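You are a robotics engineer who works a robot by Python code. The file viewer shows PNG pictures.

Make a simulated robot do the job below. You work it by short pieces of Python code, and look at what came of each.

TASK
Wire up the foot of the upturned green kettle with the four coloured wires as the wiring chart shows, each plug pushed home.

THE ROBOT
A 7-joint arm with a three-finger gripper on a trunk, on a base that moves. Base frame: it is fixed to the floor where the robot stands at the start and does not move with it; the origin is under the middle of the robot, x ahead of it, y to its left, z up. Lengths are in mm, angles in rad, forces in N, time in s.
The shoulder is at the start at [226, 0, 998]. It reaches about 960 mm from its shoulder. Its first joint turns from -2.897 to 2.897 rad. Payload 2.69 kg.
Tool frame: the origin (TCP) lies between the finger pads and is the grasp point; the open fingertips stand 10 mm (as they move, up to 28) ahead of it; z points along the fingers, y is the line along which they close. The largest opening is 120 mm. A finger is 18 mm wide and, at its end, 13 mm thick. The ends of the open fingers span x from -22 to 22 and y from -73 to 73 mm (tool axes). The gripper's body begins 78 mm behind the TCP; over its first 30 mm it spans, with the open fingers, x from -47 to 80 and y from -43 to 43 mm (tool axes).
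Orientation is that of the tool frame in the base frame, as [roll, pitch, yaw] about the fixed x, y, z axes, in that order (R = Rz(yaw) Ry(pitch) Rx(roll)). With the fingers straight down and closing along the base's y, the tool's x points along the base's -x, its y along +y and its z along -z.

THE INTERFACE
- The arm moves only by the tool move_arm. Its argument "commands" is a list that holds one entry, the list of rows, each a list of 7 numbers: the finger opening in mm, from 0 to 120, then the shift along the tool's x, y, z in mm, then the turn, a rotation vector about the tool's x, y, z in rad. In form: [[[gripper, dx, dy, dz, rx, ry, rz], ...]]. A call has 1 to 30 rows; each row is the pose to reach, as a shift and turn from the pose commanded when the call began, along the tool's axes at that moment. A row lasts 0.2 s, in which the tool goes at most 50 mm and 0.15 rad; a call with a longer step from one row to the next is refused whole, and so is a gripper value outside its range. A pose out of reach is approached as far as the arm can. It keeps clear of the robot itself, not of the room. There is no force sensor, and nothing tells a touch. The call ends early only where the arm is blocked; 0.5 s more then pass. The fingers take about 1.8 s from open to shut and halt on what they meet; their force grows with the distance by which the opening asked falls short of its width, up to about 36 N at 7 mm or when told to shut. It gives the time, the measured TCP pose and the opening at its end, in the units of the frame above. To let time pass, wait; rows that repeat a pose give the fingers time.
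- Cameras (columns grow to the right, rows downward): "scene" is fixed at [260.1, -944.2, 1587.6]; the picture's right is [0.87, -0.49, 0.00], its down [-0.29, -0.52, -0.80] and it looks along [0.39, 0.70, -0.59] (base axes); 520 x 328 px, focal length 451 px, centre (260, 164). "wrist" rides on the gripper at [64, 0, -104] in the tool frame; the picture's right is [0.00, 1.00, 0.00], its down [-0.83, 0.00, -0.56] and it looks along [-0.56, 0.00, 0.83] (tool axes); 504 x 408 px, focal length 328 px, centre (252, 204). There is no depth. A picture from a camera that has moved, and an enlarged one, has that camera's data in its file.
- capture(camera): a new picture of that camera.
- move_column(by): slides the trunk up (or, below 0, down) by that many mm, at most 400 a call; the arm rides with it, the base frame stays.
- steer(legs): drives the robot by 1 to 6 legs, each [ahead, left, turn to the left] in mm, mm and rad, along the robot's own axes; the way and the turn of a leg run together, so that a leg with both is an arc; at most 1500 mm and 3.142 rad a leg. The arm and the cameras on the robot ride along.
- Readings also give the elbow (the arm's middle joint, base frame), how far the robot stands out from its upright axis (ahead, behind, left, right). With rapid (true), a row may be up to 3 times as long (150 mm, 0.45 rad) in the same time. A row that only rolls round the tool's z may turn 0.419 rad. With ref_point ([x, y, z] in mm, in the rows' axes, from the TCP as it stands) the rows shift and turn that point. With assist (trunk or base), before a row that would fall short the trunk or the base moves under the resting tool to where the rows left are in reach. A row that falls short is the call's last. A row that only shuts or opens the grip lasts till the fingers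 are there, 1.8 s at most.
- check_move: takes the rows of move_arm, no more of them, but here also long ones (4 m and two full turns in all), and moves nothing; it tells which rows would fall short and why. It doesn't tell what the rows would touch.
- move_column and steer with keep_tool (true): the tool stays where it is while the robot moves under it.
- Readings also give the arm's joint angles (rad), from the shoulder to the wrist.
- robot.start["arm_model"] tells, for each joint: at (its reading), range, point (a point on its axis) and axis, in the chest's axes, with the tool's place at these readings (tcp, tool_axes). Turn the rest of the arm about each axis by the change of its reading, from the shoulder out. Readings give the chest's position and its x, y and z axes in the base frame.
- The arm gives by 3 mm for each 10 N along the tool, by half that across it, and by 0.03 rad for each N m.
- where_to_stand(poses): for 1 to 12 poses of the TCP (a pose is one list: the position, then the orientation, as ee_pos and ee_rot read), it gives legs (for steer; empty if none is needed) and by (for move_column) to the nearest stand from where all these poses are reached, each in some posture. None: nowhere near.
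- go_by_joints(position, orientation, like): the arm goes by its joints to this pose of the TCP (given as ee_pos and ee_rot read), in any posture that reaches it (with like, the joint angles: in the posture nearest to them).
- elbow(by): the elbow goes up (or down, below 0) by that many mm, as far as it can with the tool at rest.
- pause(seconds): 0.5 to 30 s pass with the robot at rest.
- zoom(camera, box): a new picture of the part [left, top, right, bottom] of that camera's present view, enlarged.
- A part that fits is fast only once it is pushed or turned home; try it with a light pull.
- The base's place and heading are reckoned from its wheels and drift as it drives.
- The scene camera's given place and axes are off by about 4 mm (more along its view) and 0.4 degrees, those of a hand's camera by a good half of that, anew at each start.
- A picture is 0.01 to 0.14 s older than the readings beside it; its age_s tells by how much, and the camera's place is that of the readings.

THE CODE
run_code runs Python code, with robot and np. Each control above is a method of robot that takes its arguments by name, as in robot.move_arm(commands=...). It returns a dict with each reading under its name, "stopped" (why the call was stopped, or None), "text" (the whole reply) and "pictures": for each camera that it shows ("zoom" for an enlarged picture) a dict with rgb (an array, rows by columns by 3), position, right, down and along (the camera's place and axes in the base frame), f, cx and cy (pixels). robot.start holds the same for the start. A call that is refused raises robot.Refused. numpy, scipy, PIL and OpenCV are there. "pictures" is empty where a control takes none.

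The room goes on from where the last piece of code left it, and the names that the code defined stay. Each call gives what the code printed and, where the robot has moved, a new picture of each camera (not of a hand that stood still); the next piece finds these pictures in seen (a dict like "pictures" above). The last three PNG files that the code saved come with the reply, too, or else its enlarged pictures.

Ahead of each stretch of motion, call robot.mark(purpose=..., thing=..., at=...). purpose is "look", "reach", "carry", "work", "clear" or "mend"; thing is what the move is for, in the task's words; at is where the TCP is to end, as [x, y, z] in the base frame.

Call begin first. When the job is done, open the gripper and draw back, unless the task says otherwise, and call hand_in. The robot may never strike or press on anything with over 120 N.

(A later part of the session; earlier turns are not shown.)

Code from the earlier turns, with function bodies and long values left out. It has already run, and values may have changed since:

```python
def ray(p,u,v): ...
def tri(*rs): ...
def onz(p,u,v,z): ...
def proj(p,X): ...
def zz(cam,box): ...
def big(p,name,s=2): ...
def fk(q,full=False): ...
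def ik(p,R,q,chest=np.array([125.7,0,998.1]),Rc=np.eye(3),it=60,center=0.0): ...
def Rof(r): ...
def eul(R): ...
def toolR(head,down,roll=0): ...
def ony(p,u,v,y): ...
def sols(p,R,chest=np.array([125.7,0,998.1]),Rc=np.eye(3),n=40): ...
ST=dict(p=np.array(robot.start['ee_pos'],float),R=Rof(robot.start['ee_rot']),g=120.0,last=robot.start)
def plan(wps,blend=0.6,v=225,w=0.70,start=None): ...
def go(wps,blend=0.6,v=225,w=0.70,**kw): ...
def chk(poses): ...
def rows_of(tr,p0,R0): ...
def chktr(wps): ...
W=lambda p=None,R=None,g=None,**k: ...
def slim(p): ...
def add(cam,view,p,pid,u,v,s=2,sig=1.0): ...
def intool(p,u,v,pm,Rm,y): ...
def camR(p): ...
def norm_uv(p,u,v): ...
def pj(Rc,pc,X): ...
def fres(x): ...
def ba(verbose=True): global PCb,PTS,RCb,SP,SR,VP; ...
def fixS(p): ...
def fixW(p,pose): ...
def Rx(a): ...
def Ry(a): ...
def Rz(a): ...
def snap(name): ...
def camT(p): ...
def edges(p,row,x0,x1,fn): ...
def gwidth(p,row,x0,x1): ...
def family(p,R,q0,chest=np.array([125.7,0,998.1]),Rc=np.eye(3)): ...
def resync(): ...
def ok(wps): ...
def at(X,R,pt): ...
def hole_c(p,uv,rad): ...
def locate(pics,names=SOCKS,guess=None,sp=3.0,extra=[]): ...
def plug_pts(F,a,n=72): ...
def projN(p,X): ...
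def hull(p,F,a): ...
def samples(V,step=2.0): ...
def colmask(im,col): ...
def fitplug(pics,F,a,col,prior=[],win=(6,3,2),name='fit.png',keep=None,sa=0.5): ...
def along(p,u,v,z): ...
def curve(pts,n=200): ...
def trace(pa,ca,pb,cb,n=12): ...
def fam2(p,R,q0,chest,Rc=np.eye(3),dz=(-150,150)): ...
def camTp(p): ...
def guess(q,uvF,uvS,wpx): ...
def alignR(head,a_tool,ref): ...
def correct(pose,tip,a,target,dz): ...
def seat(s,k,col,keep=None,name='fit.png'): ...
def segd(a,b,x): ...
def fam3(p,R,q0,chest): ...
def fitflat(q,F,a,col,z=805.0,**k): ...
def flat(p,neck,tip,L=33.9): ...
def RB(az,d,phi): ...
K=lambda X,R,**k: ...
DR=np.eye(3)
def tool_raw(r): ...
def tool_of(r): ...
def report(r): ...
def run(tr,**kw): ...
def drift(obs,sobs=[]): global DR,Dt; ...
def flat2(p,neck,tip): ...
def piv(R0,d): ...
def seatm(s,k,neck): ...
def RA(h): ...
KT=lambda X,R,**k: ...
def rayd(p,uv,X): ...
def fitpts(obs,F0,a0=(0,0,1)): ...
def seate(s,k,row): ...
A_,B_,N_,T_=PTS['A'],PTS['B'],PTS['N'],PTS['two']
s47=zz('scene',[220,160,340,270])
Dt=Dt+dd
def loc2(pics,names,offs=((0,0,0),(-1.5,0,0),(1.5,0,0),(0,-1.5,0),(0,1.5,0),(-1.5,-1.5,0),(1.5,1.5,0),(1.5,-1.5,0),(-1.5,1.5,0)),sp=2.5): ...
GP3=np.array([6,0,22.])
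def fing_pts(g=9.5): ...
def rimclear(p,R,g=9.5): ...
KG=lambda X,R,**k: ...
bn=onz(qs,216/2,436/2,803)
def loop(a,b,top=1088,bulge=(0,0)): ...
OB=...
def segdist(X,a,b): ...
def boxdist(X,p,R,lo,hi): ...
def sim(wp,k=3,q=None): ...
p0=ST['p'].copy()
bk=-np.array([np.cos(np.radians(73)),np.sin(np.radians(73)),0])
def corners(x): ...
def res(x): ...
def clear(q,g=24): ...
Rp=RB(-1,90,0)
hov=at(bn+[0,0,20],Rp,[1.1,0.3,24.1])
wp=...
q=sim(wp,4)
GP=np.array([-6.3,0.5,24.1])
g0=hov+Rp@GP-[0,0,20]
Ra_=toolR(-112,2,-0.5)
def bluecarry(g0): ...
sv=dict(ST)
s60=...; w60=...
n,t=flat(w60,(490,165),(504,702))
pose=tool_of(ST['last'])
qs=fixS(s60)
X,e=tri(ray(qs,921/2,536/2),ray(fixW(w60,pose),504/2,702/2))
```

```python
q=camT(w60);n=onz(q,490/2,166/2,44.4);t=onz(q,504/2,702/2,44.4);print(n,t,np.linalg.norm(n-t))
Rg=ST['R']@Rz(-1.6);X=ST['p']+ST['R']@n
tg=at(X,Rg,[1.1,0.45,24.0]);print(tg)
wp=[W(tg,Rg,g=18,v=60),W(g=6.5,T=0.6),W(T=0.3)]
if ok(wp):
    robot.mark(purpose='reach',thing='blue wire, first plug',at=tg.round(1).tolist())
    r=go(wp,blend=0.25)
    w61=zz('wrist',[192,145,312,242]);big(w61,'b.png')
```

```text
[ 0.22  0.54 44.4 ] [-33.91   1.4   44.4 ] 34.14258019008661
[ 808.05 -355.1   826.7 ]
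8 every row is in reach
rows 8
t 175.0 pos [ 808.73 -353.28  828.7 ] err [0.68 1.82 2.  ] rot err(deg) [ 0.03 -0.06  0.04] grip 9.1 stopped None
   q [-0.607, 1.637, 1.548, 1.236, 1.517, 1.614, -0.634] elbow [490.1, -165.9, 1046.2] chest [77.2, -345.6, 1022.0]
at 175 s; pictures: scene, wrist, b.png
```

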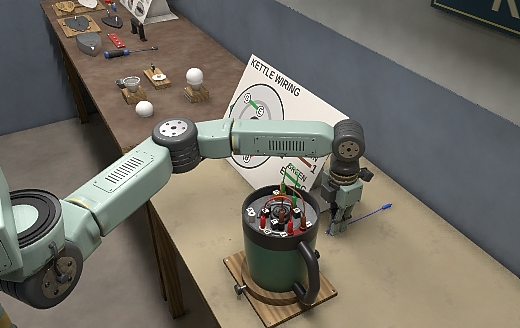

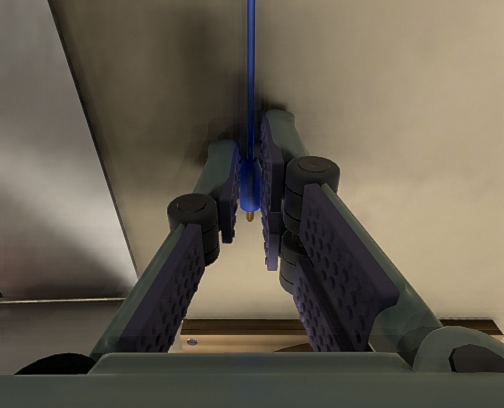

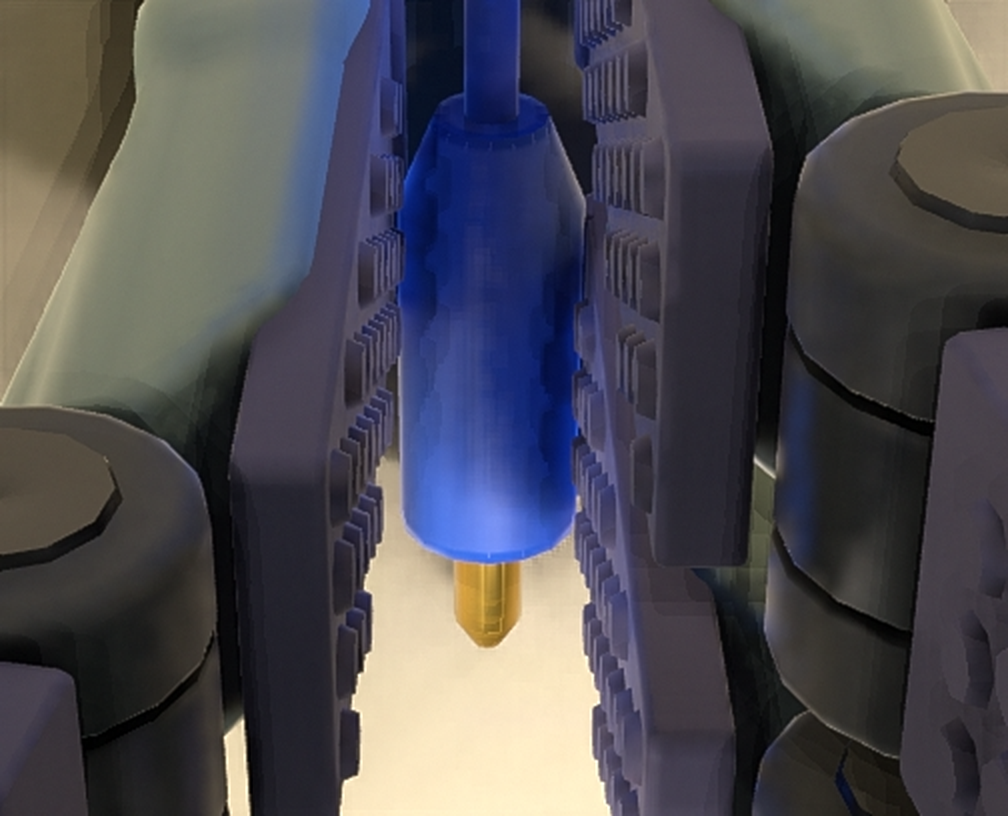

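```python
n,t=flat(w61,(492,119),(487,647))
TIP=t.copy();GP=np.array([-6.3,0.5,n[2]])
OB['table']=np.array([[x,y,798] for x in np.arange(445,700,15) for y in np.arange(-500,250,15)])
g0=ST['p']+ST['R']@GP;print(g0)
wp=bluecarry(g0);print(ok(wp));q=sim(wp,3)
ch=np.array(ST['last']['chest position'])
p,R,g=plan(wp)[-1];fam2(DR.T@(p-Dt),DR.T@R,q,ch)
# the later tip-up with yaw
sv=dict(ST);ST['p'],ST['R']=p-[0,0,10],R
c0=ST['p']+R@GP
wq=[K(c0,toolR(-112-26*np.clip((d-30)/36,0,1),d),w=0.5) for d in np.linspace(6,66,13)]
q3=sim(wq,3,q);ST.update(sv)
for h,d,o in [(-8,74,27),(-8,74,0),(-8,78,27)]:
    R=toolR(h,d);p=at(np.array([512-o,-400,931]),R,GP3);print(h,d,o);fam2(DR.T@(p-Dt),DR.T@R,q3,ch)
```

```text
z 23.5 neck [ 1.79  0.59 23.51] tip [-32.11   0.33  23.51]
[ 801.75 -355.67  803.19]
16 every row is in reach
True
0 [ 809. -355.  832.] [-0.6   1.64  1.55  1.23  1.52  1.62 -0.63] 0.0 [ 494. -172. 1049.] [(64, 49), (66, 93), (22, 22), (220, 194), (160, 101)]
3 [ 826. -365.  902.] [-0.41  1.8   1.64  1.09  1.6   1.79 -0.6 ] 0.0 [ 513. -237. 1101.] [(73, 59), (33, 103), (72, 52), (209, 177), (221, 139)]
6 [ 838. -374.  996.] [-0.34  1.97  1.71  1.16  1.75  1.82 -0.57] 0.0 [ 503. -266. 1158.] [(114, 78), (53, 94), (126, 52), (204, 174), (253, 213)]
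9 [ 812. -369. 1071.] [-0.65  2.12  1.53  1.6   1.83  1.61 -0.6 ] 0.0 [ 443. -189. 1211.] [(121, 87), (82, 43), (166, 61), (203, 188), (280, 265)]
12 [ 775. -344. 1104.] [-1.04  2.03  1.25  1.89  1.8   1.3  -0.36] 0.0 [ 367.  -90. 1193.] [(140, 103), (66, 45), (190, 79), (237, 229), (287, 282)]
15 [ 736. -318. 1132.] [-1.27  1.79  1.04  1.98  1.6   1.1   0.11] 0.0 [ 310.  -23. 1119.] [(165, 123), (110, 89), (224, 112), (295, 267), (281, 301)]
18 [ 694. -279. 1130.] [-1.32  1.51  0.91  1.87  1.19  1.18  0.66] 0.0 [ 292.   -3. 1023.] [(191, 117), (166, 93), (231, 141), (354, 276), (216, 294)]
21 [ 652. -238. 1121.] [-1.28  1.35  0.82  1.65  0.85  1.47  1.02] 0.0 [304. -11. 967.] [(225, 119), (221, 108), (220, 175), (407, 299), (163, 286)]
24 [ 603. -247. 1094.] [-1.23  1.24  0.84  1.57  0.61  1.69  1.03] 0.0 [320. -27. 928.] [(203, 93), (212, 99), (198, 176), (393, 279), (123, 240)]
27 [ 565. -292. 1064.] [-1.18  1.11  0.92  1.66  0.46  1.73  0.95] 0.0 [330. -49. 883.] [(137, 42), (157, 81), (148, 156), (332, 223), (75, 192)]
30 [ 563. -359. 1044.] [-1.11  1.06  0.98  1.75  0.49  1.64  0.96] 0.0 [348. -70. 862.] [(64, 16), (87, 45), (126, 140), (259, 155), (48, 169)]
32 [ 565. -372. 1038.] [-1.09  1.05  0.99  1.77  0.51  1.62  0.97] 0.0 [351. -74. 858.] [(50, 11), (74, 33), (122, 136), (245, 141), (43, 164)]
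   elbow [352.68 -77.74 853.72] [-1.08  1.03  0.97  1.77  0.53  1.63  0.95]
   elbow [333.2  -37.86 913.27] [-1.2   1.23  1.2   1.77  0.34  1.53  1.15]
   elbow [321.99 -17.94 971.64] [-1.25  1.41  1.37  1.77  0.18  1.49  1.34]
   elbow [ 316.6   -11.83 1027.18] [-1.27  1.58  1.52  1.77  0.02  1.47  1.51]
   elbow [ 315.9   -17.13 1083.09] [-1.27  1.75  1.66  1.77 -0.14  1.48  1.68]
   elbow [ 320.69  -36.29 1142.83] [-1.24  1.94  1.82  1.77 -0.31  1.52  1.86]
   elbow [ 332.25  -71.59 1200.16] [-1.16  2.13  2.03  1.77 -0.48  1.6   2.05]
0 [ 565. -372. 1029.] [-1.1   1.04  1.    1.77  0.53  1.63  0.98] 0.0 [349. -74. 856.] [(48, 2), (73, 33), (119, 132), (244, 140), (41, 157)]
3 [ 564. -374. 1034.] [-1.09  1.18  0.99  1.78  0.61  1.68  0.96] 0.0 [361. -57. 904.] [(59, 3), (68, 30), (154, 151), (246, 142), (78, 192)]
6 [ 563. -378. 1039.] [-1.06  1.34  0.98  1.78  0.7   1.75  0.95] 0.0 [378. -51. 960.] [(75, 3), (60, 25), (189, 173), (242, 140), (119, 207)]
9 [ 563. -383. 1042.] [-0.97  1.48  0.98  1.74  0.75  1.88  1.03] 0.0 [ 406.  -65. 1008.] [(89, 6), (46, 18), (206, 180), (231, 137), (157, 208)]
12 [ 561. -388. 1044.] [-0.9   1.58  0.98  1.75  0.84  1.98  1.13] 0.0 [ 424.  -83. 1045.] [(105, 7), (43, 14), (227, 191), (218, 135), (192, 210)]
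15 [ 559. -391. 1045.] [-0.88  1.64  0.99  1.78  0.89  2.01  1.21] 0.0 [ 429.  -90. 1068.] [(115, 10), (46, 14), (243, 204), (212, 135), (212, 212)]
-8 74 27
   elbow [ 410.78  -70.24 1000.25] [-0.94  1.45  0.9   2.55  1.36  2.01 -1.41]
   elbow [ 376.86  -45.91 1056.38] [-1.06  1.61  0.96  2.55  1.31  1.81 -1.36]
   elbow [ 340.92  -35.77 1111.77] [-1.17  1.77  1.01  2.55  1.26  1.63 -1.3 ]
   elbow [ 297.67  -40.29 1174.09] [-1.29  1.96  1.04  2.55  1.19  1.42 -1.23]
   elbow [ 255.02  -61.01 1231.31] [-1.41  2.14  1.05  2.55  1.1   1.23 -1.14]
-8 74 0
   elbow [413.88 -73.28 995.88] [-0.93  1.44  0.93  2.48  1.43  2.01 -1.33]
   elbow [ 381.04  -48.72 1056.24] [-1.05  1.61  1.01  2.48  1.37  1.8  -1.3 ]
   elbow [ 348.14  -39.93 1112.57] [-1.15  1.78  1.06  2.48  1.31  1.62 -1.25]
   elbow [ 313.55  -44.15 1168.28] [-1.24  1.94  1.1   2.48  1.24  1.43 -1.2 ]
   elbow [ 274.28  -64.2  1227.54] [-1.35  2.14  1.13  2.48  1.15  1.24 -1.12]
-8 78 27
   elbow [ 413.43  -72.09 1006.22] [-0.94  1.47  0.92  2.5   1.31  2.01 -1.4 ]
   elbow [ 381.17  -49.49 1061.69] [-1.05  1.63  0.99  2.5   1.27  1.82 -1.34]
   elbow [ 346.41  -40.43 1117.37] [-1.15  1.79  1.04  2.5   1.21  1.64 -1.28]
   elbow [ 304.66  -46.08 1179.8 ] [-1.26  1.98  1.07  2.5   1.14  1.44 -1.19]
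at 175 s; pictures: scene, wrist
```

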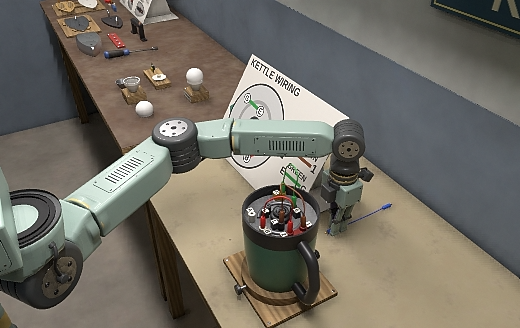

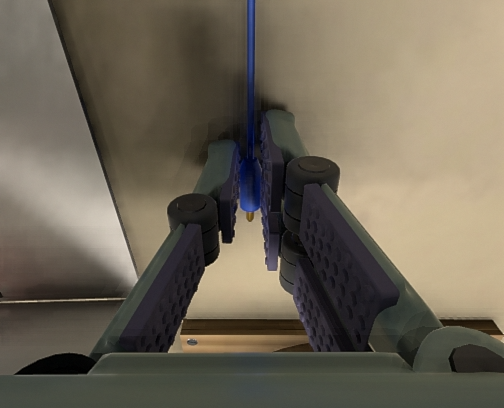

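```python
wp=bluecarry(g0)[:7]
if ok(wp):
    robot.mark(purpose='carry',thing='blue wire, first plug to socket A',at=wp[-1]['p'].round(1).tolist())
    r=go(wp)
    s62=zz('scene',[170,130,330,250]);big(s62,'a.png')
    print(clear(np.array(r['joint angles']),9))
```

```text
28 every row is in reach
rows 29
t 181.4 pos [ 567.   -269.71 1070.  ] err [ 0.18 -1.7   0.08] rot err(deg) [ 0.03 -0.27 -0.14] grip 9.1 stopped None
   q [-1.147, 1.082, 0.805, 1.616, 0.51, 1.799, 0.887] elbow [334.4, -56.6, 873.4] chest [77.3, -345.6, 1022.0]
{'rim': (163, 61), 'loops': (182, 93), 'chart': (157, 161), 'handle': (358, 247), 'table': (68, 200)}
at 182 s; pictures: scene, wrist, a.png
```

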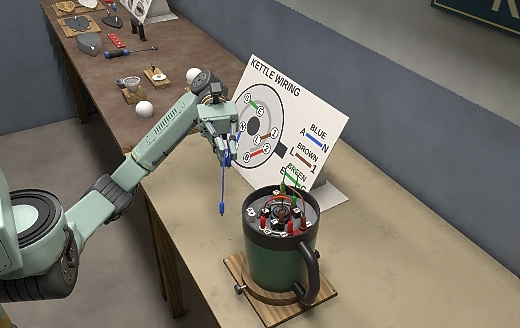

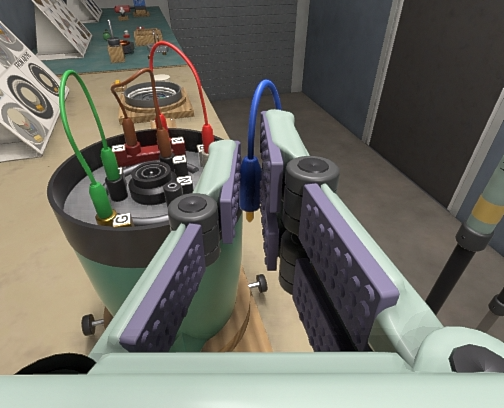

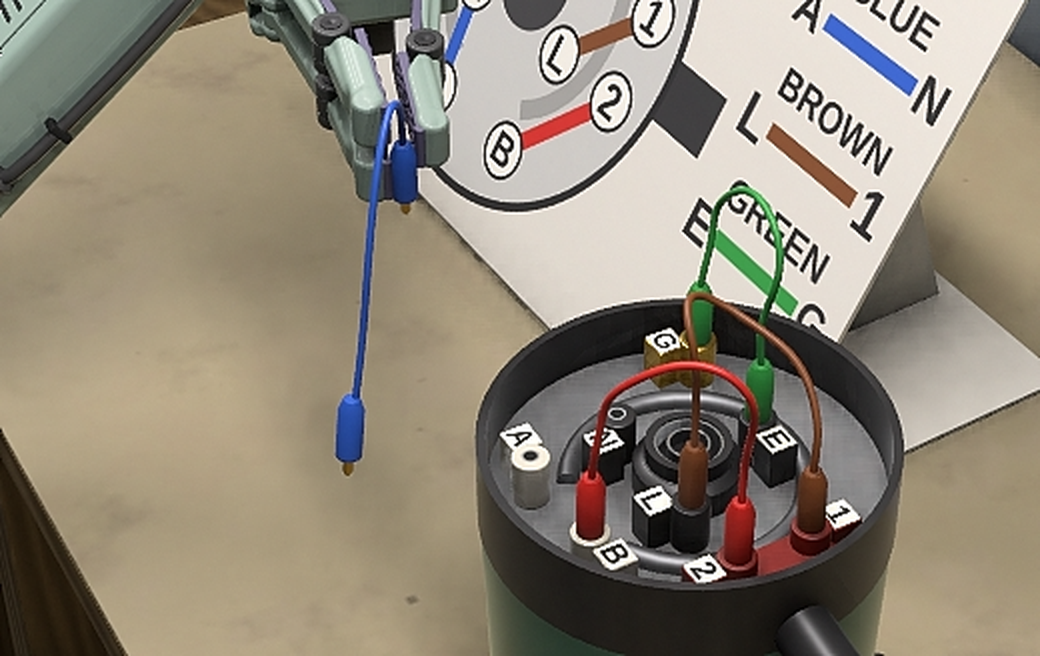

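```python
qs=fixS(s62);pose=tool_of(ST['last']);gp=pose[0]+pose[1]@GP;print(gp)
for z in range(975,1006,5):
    X=onz(qs,351/2,397/2,z);d=X-gp;print(z,d.round(0),np.hypot(*d[:2]).round(0),np.degrees(np.arctan2(d[1],d[0])).round(0))
qs7=fixS(s47);p47=np.array([554.4,-431,1031.5])
for z in range(945,976,5):
    X=onz(qs7,364/2,586/2,z);d=X-p47;print('red',z,d.round(0),np.hypot(*d[:2]).round(0),np.degrees(np.arctan2(d[1],d[0])).round(0))
Ra_=toolR(-116,2,-0.5)
wp=[KT([547,-345,1024],Ra_,v=170),KT([550,-380,1014],Ra_,v=120),KT(A_+[0,0,6],Ra_,v=60)]
print(ok(wp));q=sim(wp,2)
```

```text
[ 560.16 -291.68 1062.03]
975 [-34. -17. -87.] 38.0 -154.0
980 [-37. -22. -82.] 43.0 -149.0
985 [-39. -27. -77.] 47.0 -145.0
990 [-41. -32. -72.] 52.0 -142.0
995 [-43. -38. -67.] 57.0 -139.0
1000 [-45. -43. -62.] 62.0 -137.0
1005 [-47. -48. -57.] 68.0 -135.0
red 945 [-26. -18. -86.] 32.0 -145.0
red 950 [-28. -22. -82.] 36.0 -142.0
red 955 [-30. -26. -76.] 40.0 -139.0
red 960 [-32. -30. -72.] 44.0 -137.0
red 965 [-34. -34. -66.] 48.0 -135.0
red 970 [-36. -38. -62.] 53.0 -134.0
red 975 [-39. -42. -56.] 57.0 -133.0
7 every row is in reach
True
0 [ 566. -275. 1068.] [-1.14  1.08  0.81  1.62  0.5   1.8   0.88] 0.0 [339. -58. 873.] [(155, 55), (174, 91), (152, 158), (350, 240), (65, 197)]
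2 [ 559. -325. 1057.] [-1.06  1.04  0.85  1.68  0.49  1.78  0.89] 0.0 [358. -78. 860.] [(99, 29), (118, 65), (126, 143), (293, 192), (43, 183)]
4 [ 563. -363. 1044.] [-1.01  1.01  0.89  1.72  0.52  1.72  0.91] 0.0 [368. -91. 850.] [(57, 17), (77, 40), (114, 132), (251, 152), (29, 169)]
6 [ 567. -372. 1038.] [-1.    1.    0.9   1.72  0.54  1.71  0.92] 0.0 [371. -95. 847.] [(47, 11), (68, 32), (108, 126), (241, 141), (25, 164)]
at 183 s; pictures: scene, wrist
```

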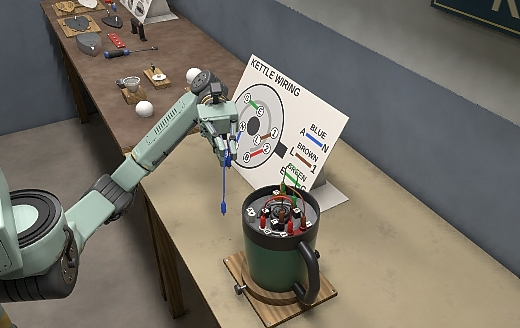

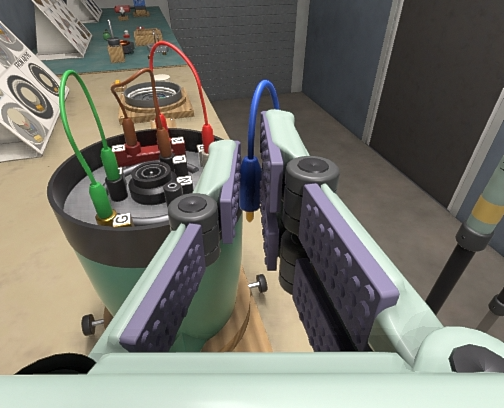

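```python
Ra_=toolR(-113,2,-0.5)
wp=[KT([548,-345,1024],Ra_,v=170),KT([551,-380,1014],Ra_,v=120),KT(A_+[0,0,6],Ra_,v=60)]
robot.mark(purpose='carry',thing='blue wire, first plug to socket A',at=wp[-1]['p'].round(1).tolist())
r=robot.elbow(by=70);report(r)
if not r['stopped'] and ok(wp):
    r=go(wp,blend=0.5)
    s63=zz('scene',[228,180,288,235]);big(s63,'a.png')
    w63=zz('wrist',[192,145,312,265]);big(w63,'b.png')
    print(clear(np.array(r['joint angles']),9))
```

```text
t 184.1 pos [ 567.4  -269.71 1070.  ] err [ 0.58 -1.7   0.08] rot err(deg) [ 0.03 -0.28 -0.02] grip 9.1 stopped None
   q [-1.306, 1.3, 1.114, 1.614, 0.3, 1.695, 1.129] elbow [301.9, -13.0, 938.9] chest [77.0, -345.4, 1019.7]
7 every row is in reach
rows 8
t 185.9 pos [ 566.42 -371.32 1039.  ] err [0.84 0.41 0.8 ] rot err(deg) [-0.01 -0.02  0.2 ] grip 9.1 stopped None
   q [-1.183, 1.234, 1.197, 1.754, 0.34, 1.546, 1.152] elbow [340.5, -38.8, 914.7] chest [78.5, -345.8, 1020.8]
{'rim': (50, 13), 'loops': (72, 33), 'chart': (118, 133), 'handle': (244, 140), 'table': (92, 166)}
at 187 s; pictures: scene, wrist, a.png, b.png
```

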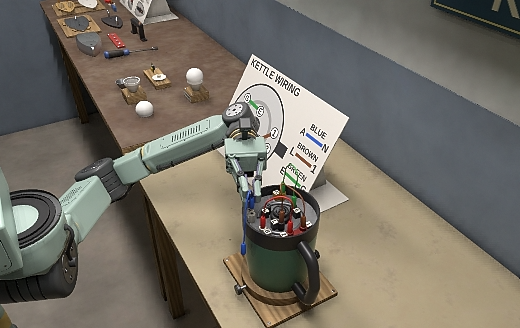

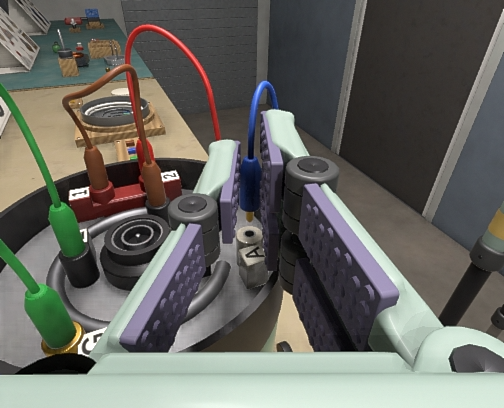

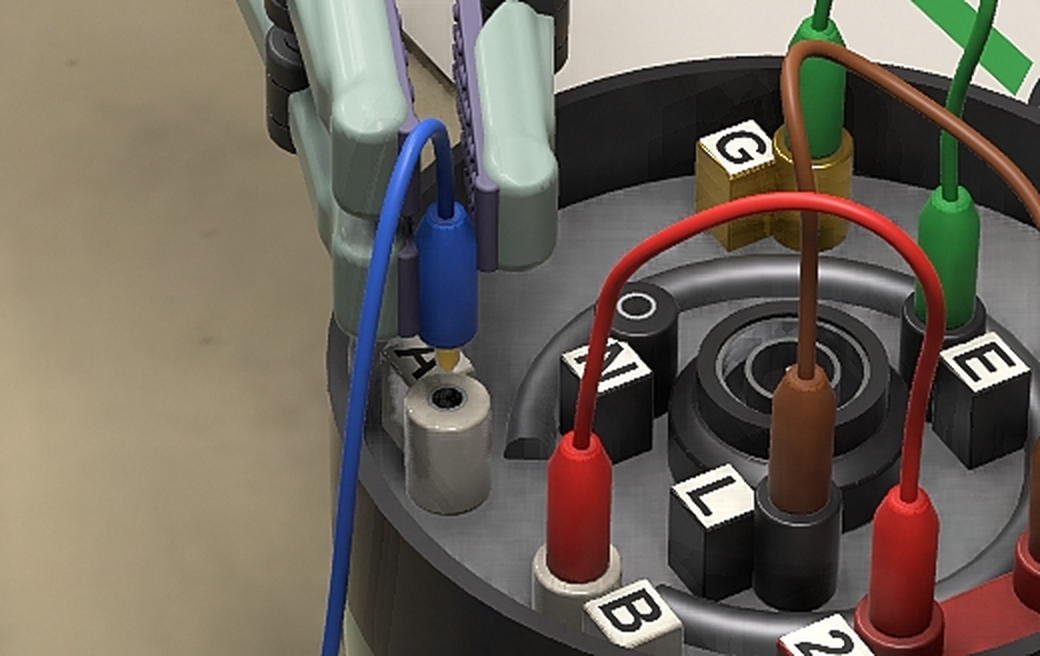

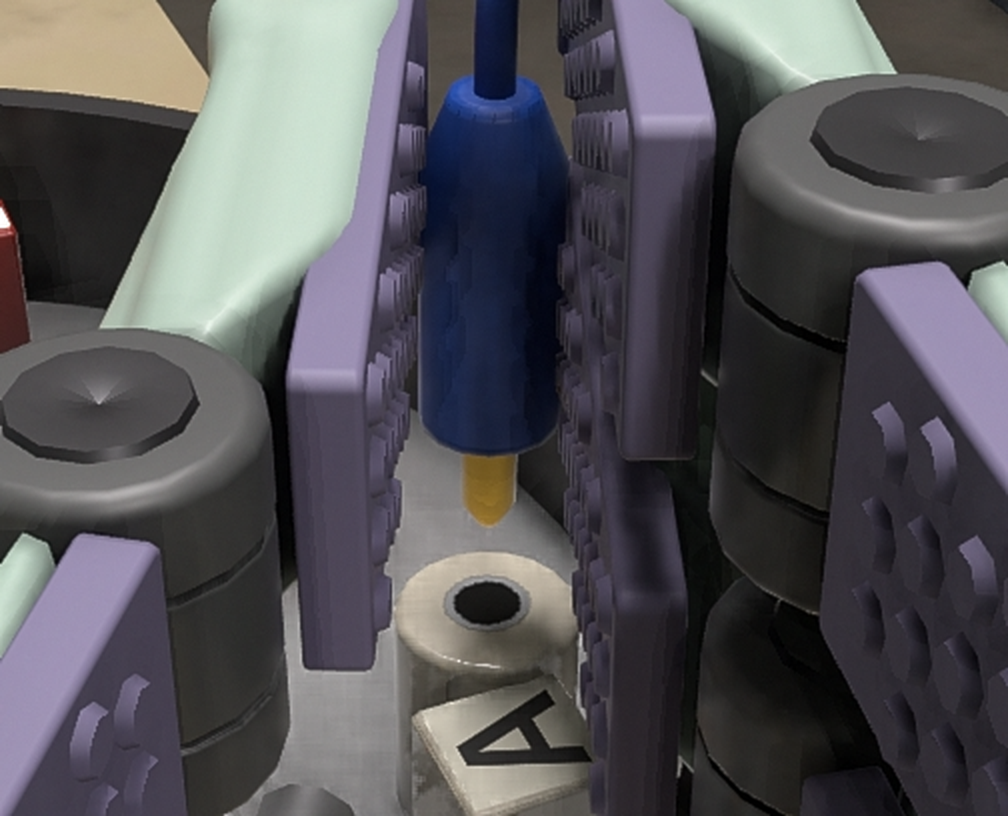

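```python
w63b=zz('wrist',[96,204,180,272]);big(w63b,'b.png')
pose=locate([],extra=[('A',w63,np.array([487,602])/2)])
print(proj(fixW(w63b,pose),PTS['c'])*2,proj(fixS(s63),A_)*2)
qw=fixW(w63,pose);qs=fixS(s63)
tipw,e=tri(ray(qw,489/2,526/2),ray(qs,449/2,373/2));print(tipw-A_,e,pose[1].T@(tipw-pose[0]))
nk,e=tri(ray(qw,496/2,96/2),ray(qs,446/2,214/2));print(nk-A_,e,pose[1].T@(nk-pose[0]),np.linalg.norm(nk-tipw))
print(pose[0]-ST['p']);flat(w63,(496,96),(489,526))
```

```text
locate [('A', [487.0, 602.0])] shift [-1.06 -0.24  0.72] [-0.  0. -0.] res [ 0. -0.]
[503.83 370.  ] [446.58 397.75]
[-0.32 -1.07  6.33] [0.22, 0.22] [-33.25   0.02  24.73]
[-0.97 -2.1  40.77] [0.19, 0.19] [ 1.2   0.52 24.74] 34.454879206840054
[-0.22  0.17  1.52]
z 22.6 neck [ 2.21  0.7  22.63] tip [-31.68   0.24  22.63]
at 187 s; pictures: b.png
```

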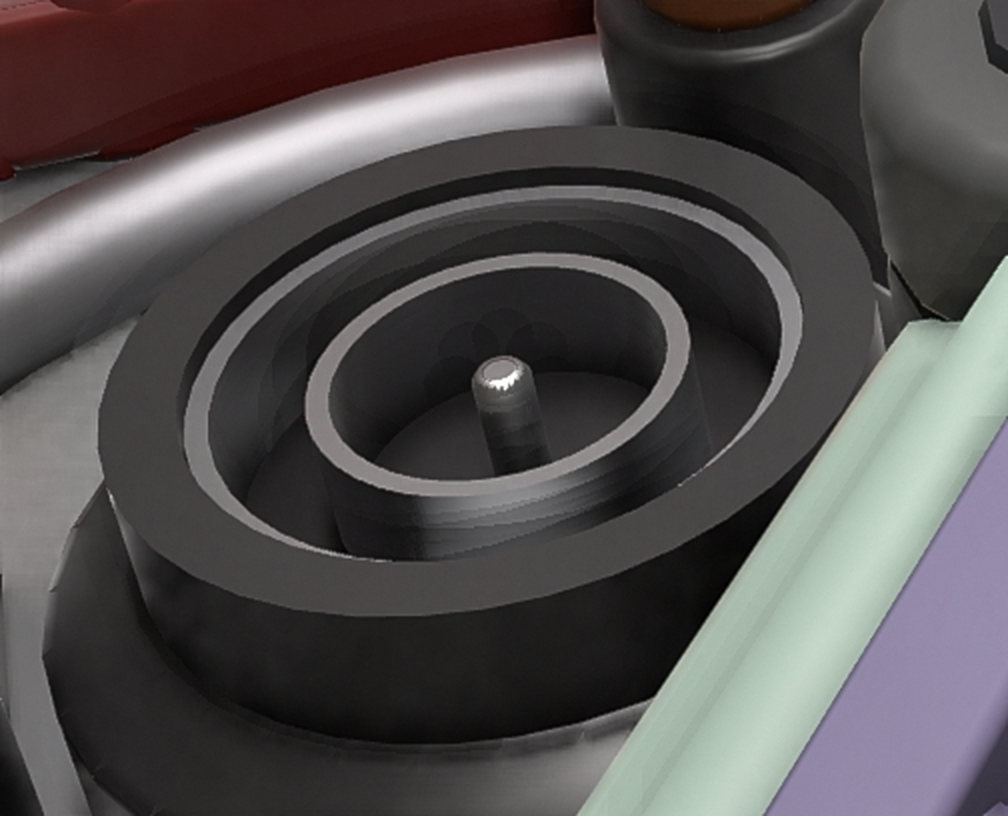

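```python
tipw=A_+[-0.3,-1.0,6.5];a=np.array([-0.019,-0.030,1]);a/=np.linalg.norm(a)
TIP=np.array([-32.9,0.05,24.4]);GP=np.array([-6.3,0.45,24.4])
p1,R1=correct(pose,tipw,a,A_,2.5)
wp=[W(p1,R1,v=30,w=0.2),W(p1+[0,0,-7.3],R1,v=15)]
print(p1,rimclear(wp[-1]['p']+[0,0,2.5],R1))
if ok(wp):
    robot.mark(purpose='carry',thing='blue wire, first plug into socket A',at=wp[-1]['p'].round(1).tolist())
    r=go(wp,blend=0.3)
    s64=zz('scene',[228,180,288,235]);big(s64,'a.png')
    w64=zz('wrist',[192,145,312,265]);big(w64,'b.png')
```

```text
[ 566.52 -369.72 1033.36] (2.6, 1006.6)
5 every row is in reach
rows 5
t 188.5 pos [ 566.21 -369.32 1028.7 ] err [-0.31  0.4   2.64] rot err(deg) [-0.25 -0.21  0.34] grip 9.8 stopped None
   q [-1.192, 1.194, 1.215, 1.751, 0.34, 1.552, 1.164] elbow [334.5, -42.1, 898.6] chest [78.2, -345.8, 1020.9]
at 189 s; pictures: scene, wrist, a.png, b.png
```

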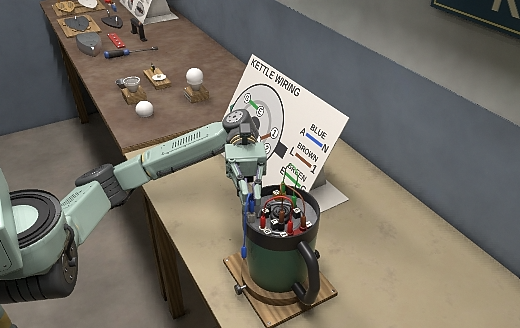

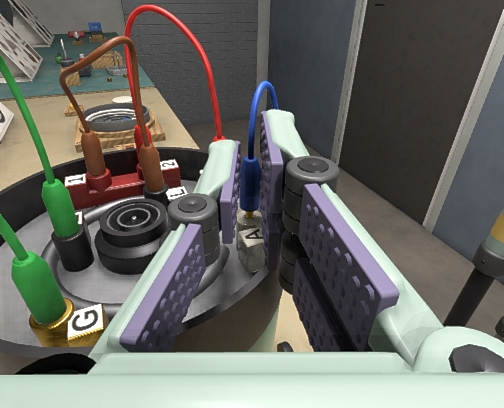

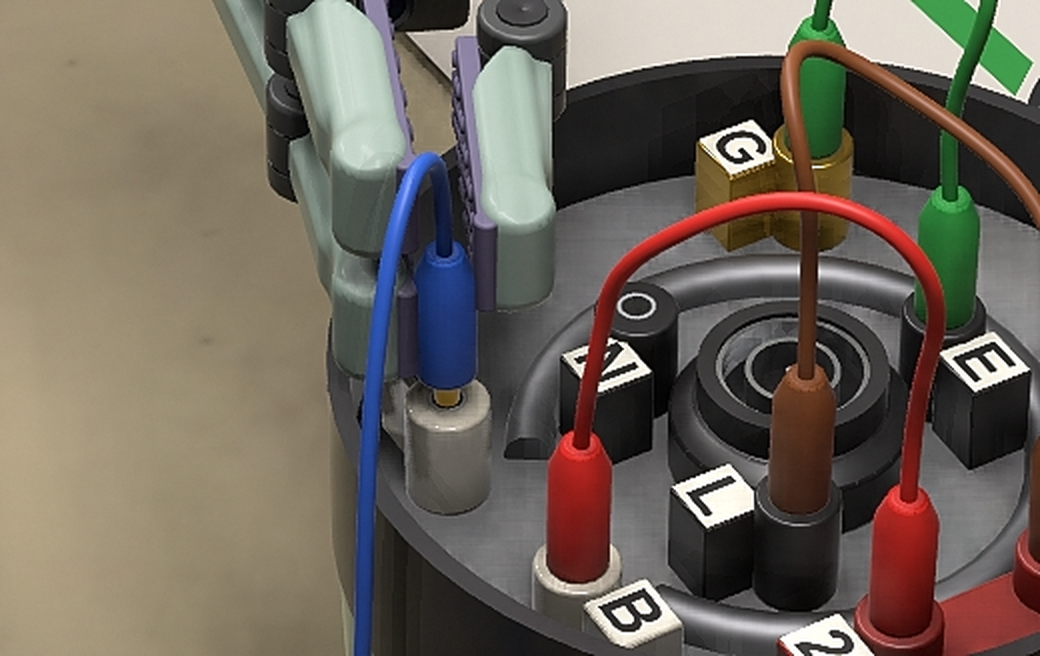

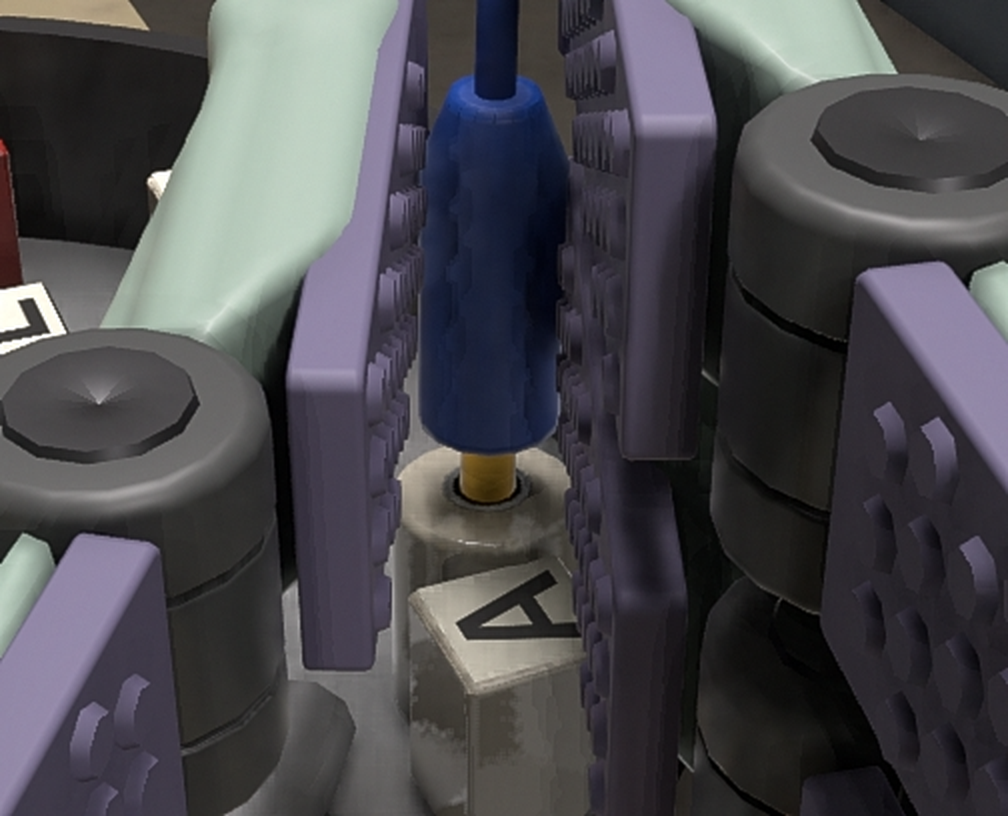

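```python
seate(s64,'A',389)
w64b=zz('wrist',[96,184,180,252])
pose=locate([],extra=[('A',w64,np.array([486,485])/2)])
print(pose[0]-ST['p'],'GP',pose[0]+pose[1]@GP-A_)
for h in [-113,-125,-132,-138,-144]:
    print(h,[(d,z,rimclear(at(A_+[0,0,z],toolR(h,d),GP),toolR(h,d))[0]) for d in [62,66,70] for z in (14.5,16)])
R0=ST['R'].copy();c0=ST['p']+R0@GP
def tipup(d,dm=65,yaw=-23): return Rz(yaw*np.clip((d-25)/(dm-25),0,1))@piv(R0,d)
wp=[K(c0+[0,0,-0.8*min(1,d/20)],tipup(d),w=0.5) for d in np.linspace(5,65,13)]
print(ok(wp));q=sim(wp,3)
```

```text
A face height 6.39
locate [('A', [486.0, 485.0])] shift [-0.11 -0.03  0.09] [-0.  0. -0.] res [ 0. -0.]
[-0.41  0.38  2.73] GP [-0.05  0.41 23.26]
-113 [(62, 14.5, -0.7), (62, 16, 0.8), (66, 14.5, 0.1), (66, 16, 1.6), (70, 14.5, 1.0), (70, 16, 2.5)]
-125 [(62, 14.5, -0.7), (62, 16, 0.8), (66, 14.5, 0.1), (66, 16, 1.6), (70, 14.5, 1.0), (70, 16, 2.5)]
-132 [(62, 14.5, 1.0), (62, 16, 1.4), (66, 14.5, 1.3), (66, 16, 2.1), (70, 14.5, 1.7), (70, 16, 2.9)]
-138 [(62, 14.5, 2.3), (62, 16, 2.8), (66, 14.5, 2.7), (66, 16, 3.3), (70, 14.5, 3.1), (70, 16, 3.9)]
-144 [(62, 14.5, 3.5), (62, 16, 4.2), (66, 14.5, 3.9), (66, 16, 4.7), (70, 14.5, 4.4), (70, 16, 5.3)]
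15 every row is in reach
True
0 [ 566. -370. 1026.] [-1.19  1.21  1.22  1.75  0.35  1.56  1.16] 0.0 [335. -41. 904.] [(47, 0), (73, 34), (110, 126), (244, 140), (81, 150)]
3 [ 566. -372. 1031.] [-1.18  1.35  1.19  1.76  0.44  1.59  1.14] 0.0 [343. -31. 954.] [(57, 2), (68, 32), (143, 144), (246, 143), (130, 185)]
6 [ 565. -376. 1037.] [-1.14  1.5   1.17  1.75  0.53  1.66  1.13] 0.0 [ 359.  -33. 1011.] [(71, 2), (58, 26), (174, 162), (242, 141), (173, 205)]
9 [ 564. -381. 1040.] [-1.05  1.63  1.15  1.72  0.61  1.77  1.19] 0.0 [ 383.  -50. 1057.] [(85, 5), (45, 19), (196, 172), (231, 137), (210, 206)]
12 [ 562. -386. 1043.] [-0.99  1.74  1.14  1.74  0.71  1.85  1.26] 0.0 [ 398.  -68. 1095.] [(102, 6), (41, 14), (221, 187), (219, 135), (240, 209)]
15 [ 560. -389. 1044.] [-0.97  1.79  1.13  1.77  0.79  1.88  1.3 ] 0.0 [ 402.  -78. 1115.] [(113, 9), (44, 13), (239, 200), (212, 135), (252, 210)]
at 189 s; pictures: scene, wrist, 408_zoom.png
```

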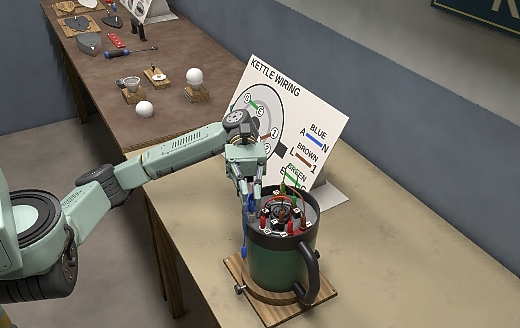

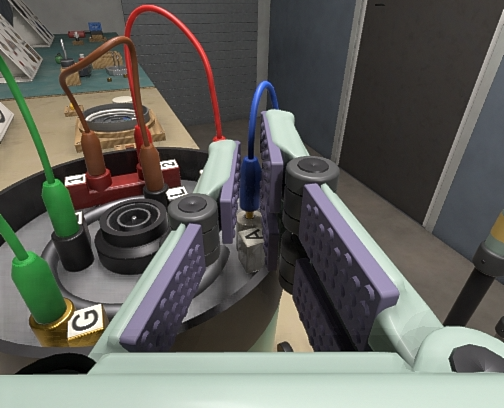

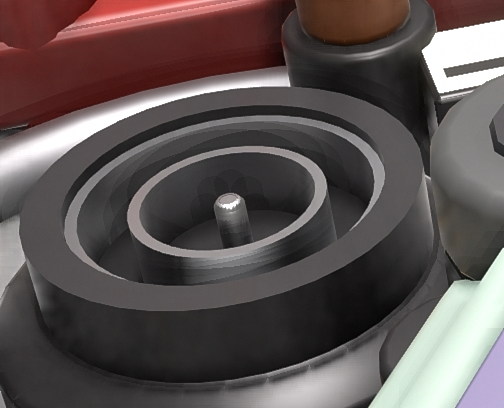

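```python
wp=[K(c0+[0,0,-1.4*min(1,d/15)],tipup(d),w=0.5) for d in np.linspace(5,65,13)]
robot.mark(purpose='work',thing='blue plug in socket A: tip the hand up to press',at=wp[-1]['p'].round(1).tolist())
r=go(wp,blend=0.3)
s65=zz('scene',[228,180,288,235]);big(s65,'a.png')
w65=zz('wrist',[192,135,312,255]);big(w65,'b.png')
```

```text
rows 15
t 191.8 pos [ 561.42 -390.84 1044.5 ] err [ 1.06 -1.49  1.37] rot err(deg) [-0.36  0.34  0.13] grip 9.2 stopped None
   q [-0.986, 1.834, 1.169, 1.766, 0.754, 1.84, 1.342] elbow [394.8, -70.4, 1129.5] chest [78.1, -346.4, 1022.6]
at 192 s; pictures: scene, wrist, a.png, b.png
```

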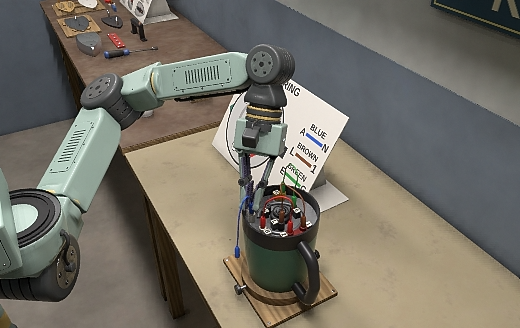

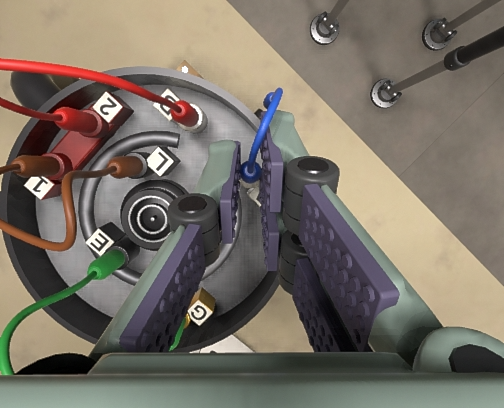

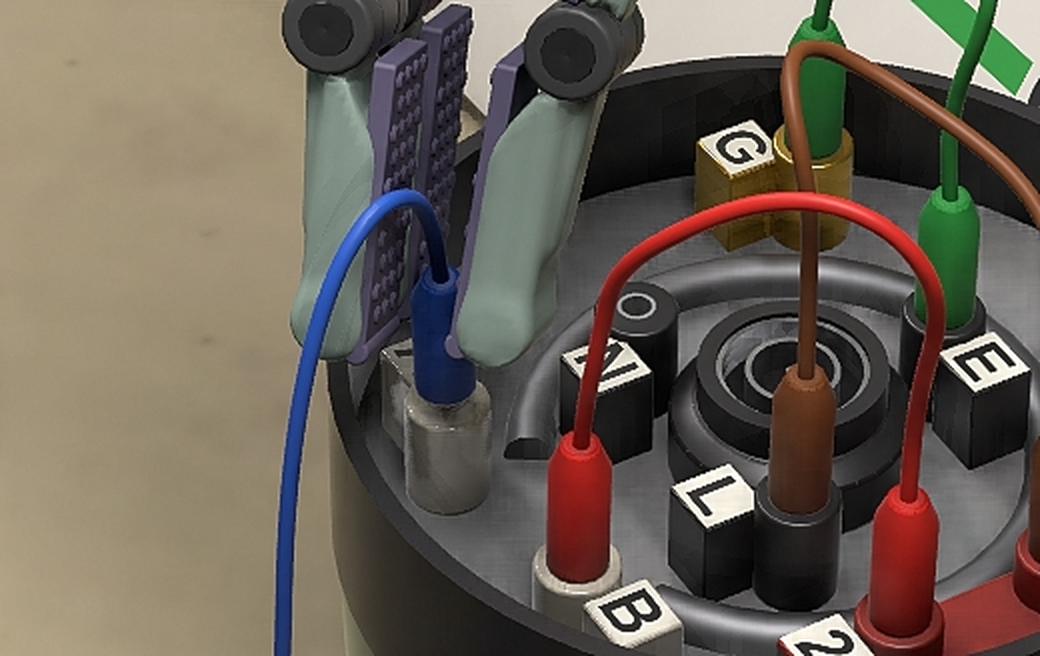

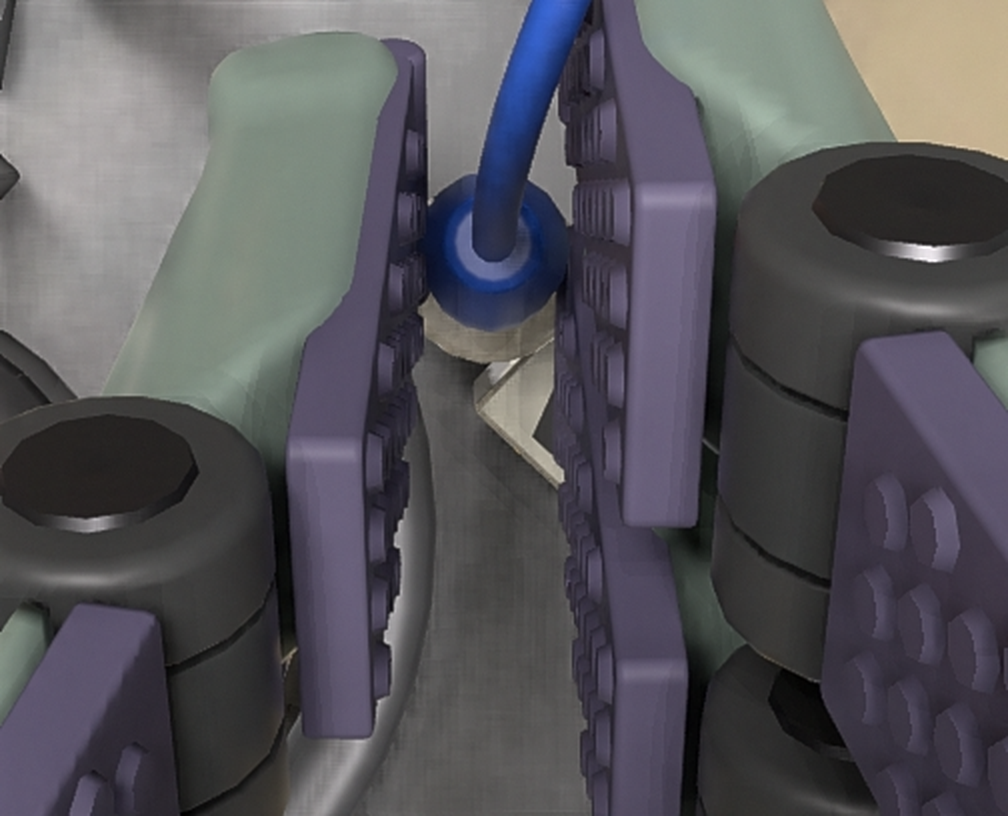

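```python
w65b=zz('wrist',[110,184,194,252]);big(w65b,'b.png')
pose=tool_of(ST['last']);print(proj(fixW(w65b,pose),PTS['c'])*2)
s65b=zz('scene',[240,197,268,222]);big(s65b,'a.png')
```

```text
[538.63 388.81]
at 192 s; pictures: b.png, a.png
```

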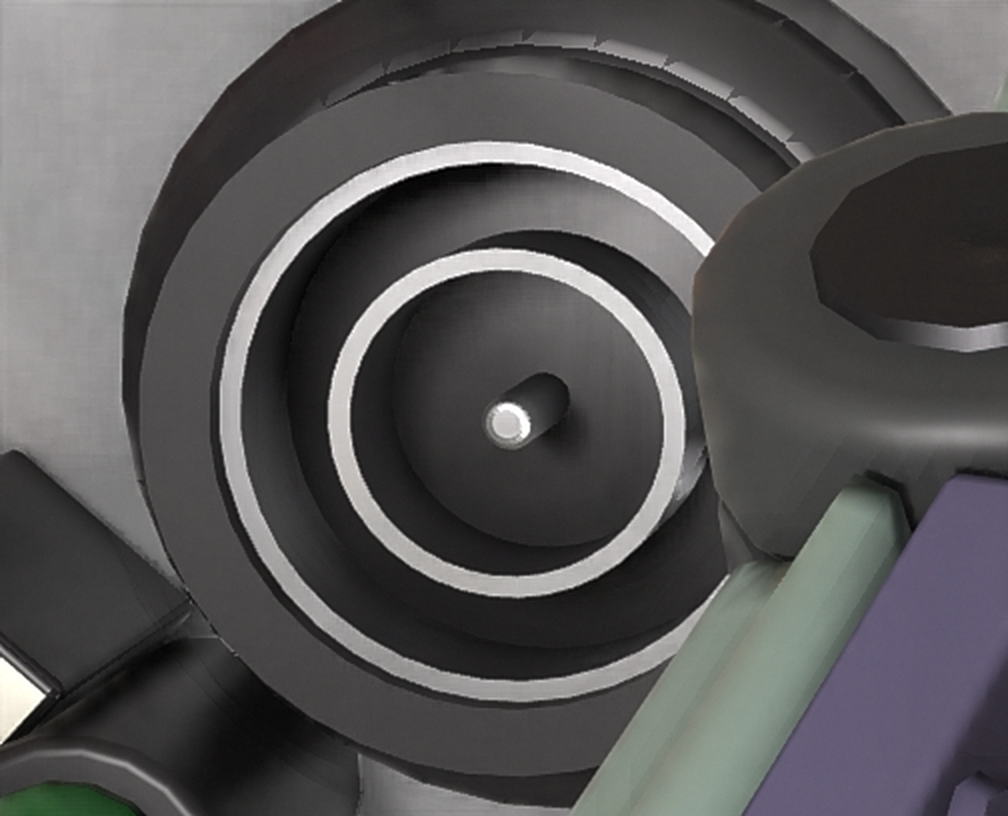

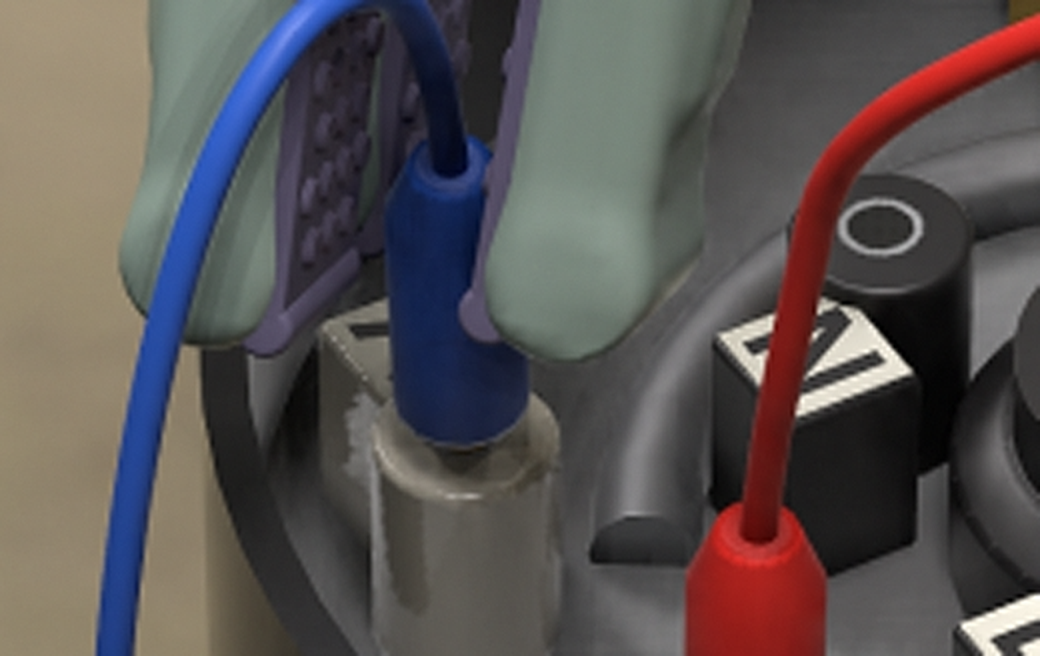

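```python
hd=-136;bk=-np.array([np.cos(np.radians(hd)),np.sin(np.radians(hd)),0])
PTS['Aedge']=A_+bk*7+[0,0,-0.3]
pose=locate([],extra=[('c',w65b,np.array([508,423])/2),('Aedge',w65,np.array([490,362])/2)],sp=1.5)
print(pose[0]-ST['p'],'GP',pose[0]+pose[1]@GP-A_)
qw=fixW(w65,pose);qs=fixS(s65b)
F,a=fitpts([(qw,(493,246),24.7,0.1),(qw,(496,250),19.7,0.15),(qw,(495,267),0,0.2),(qs,(448,163),24.7,0.2),(qs,(463,400),0,0.2)],A_+[0,0,4])
print(F-A_,a,F+a*24.7-A_,np.degrees(np.arccos(a[2])))
for s_ in (10,14,17,20,24.7): print(s_,pose[1].T@(F+a*s_-pose[0]))
seate(s65b,'A',444)
```

```text
locate [('c', [508.0, 423.0]), ('Aedge', [490.0, 362.0])] shift [-1.92  0.52  0.48] [ 0.01  0.02 -0.54] res [-0.3 -0.8  0.4  0.8]
[-0.86 -0.97  1.85] GP [-0.82 -0.98 20.96]
res [0.6 1.1 1.2 1.  1.6]
[-0.48 -0.33  3.59] [-0.07 -0.08  0.99] [-2.17 -2.22 28.16] 5.899286532143145
10 [-9.2   0.49 31.24]
14 [-7.12  0.51 27.83]
17 [-5.55  0.53 25.26]
20 [-3.99  0.55 22.7 ]
24.7 [-1.54  0.58 18.69]
A face height 3.0
at 192 s; pictures: none, as the robot has not moved
```

```python
R0=ST['R'].copy();GP=np.array([-5.5,0.5,25.2]);c0=ST['p']+R0@GP;sh=np.array([1.55,1.55,0])
wp=[K(c0+sh+[0,0,-0.3],piv(R0,-2),T=0.4),K(c0+sh-bk*0.9+[0,0,-7.5],piv(R0,-2),v=12)]
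robot.mark(purpose='work',thing='press the blue plug home in socket A',at=wp[-1]['p'].round(1).tolist())
r=go(wp,blend=0.3)
w66=zz('wrist',[192,135,312,255]);big(w66,'b.png')
s66b=zz('scene',[240,197,268,222]);big(s66b,'a.png')
```

```text
rows 7
t 193.7 pos [ 562.79 -386.03 1039.8 ] err [0.91 1.78 4.38] rot err(deg) [-0.32 -0.01 -0.08] grip 9.2 stopped None
   q [-0.986, 1.812, 1.175, 1.759, 0.75, 1.841, 1.354] elbow [396.0, -74.2, 1123.2] chest [77.9, -346.3, 1022.7]
at 194 s; pictures: scene, wrist, b.png, a.png
```

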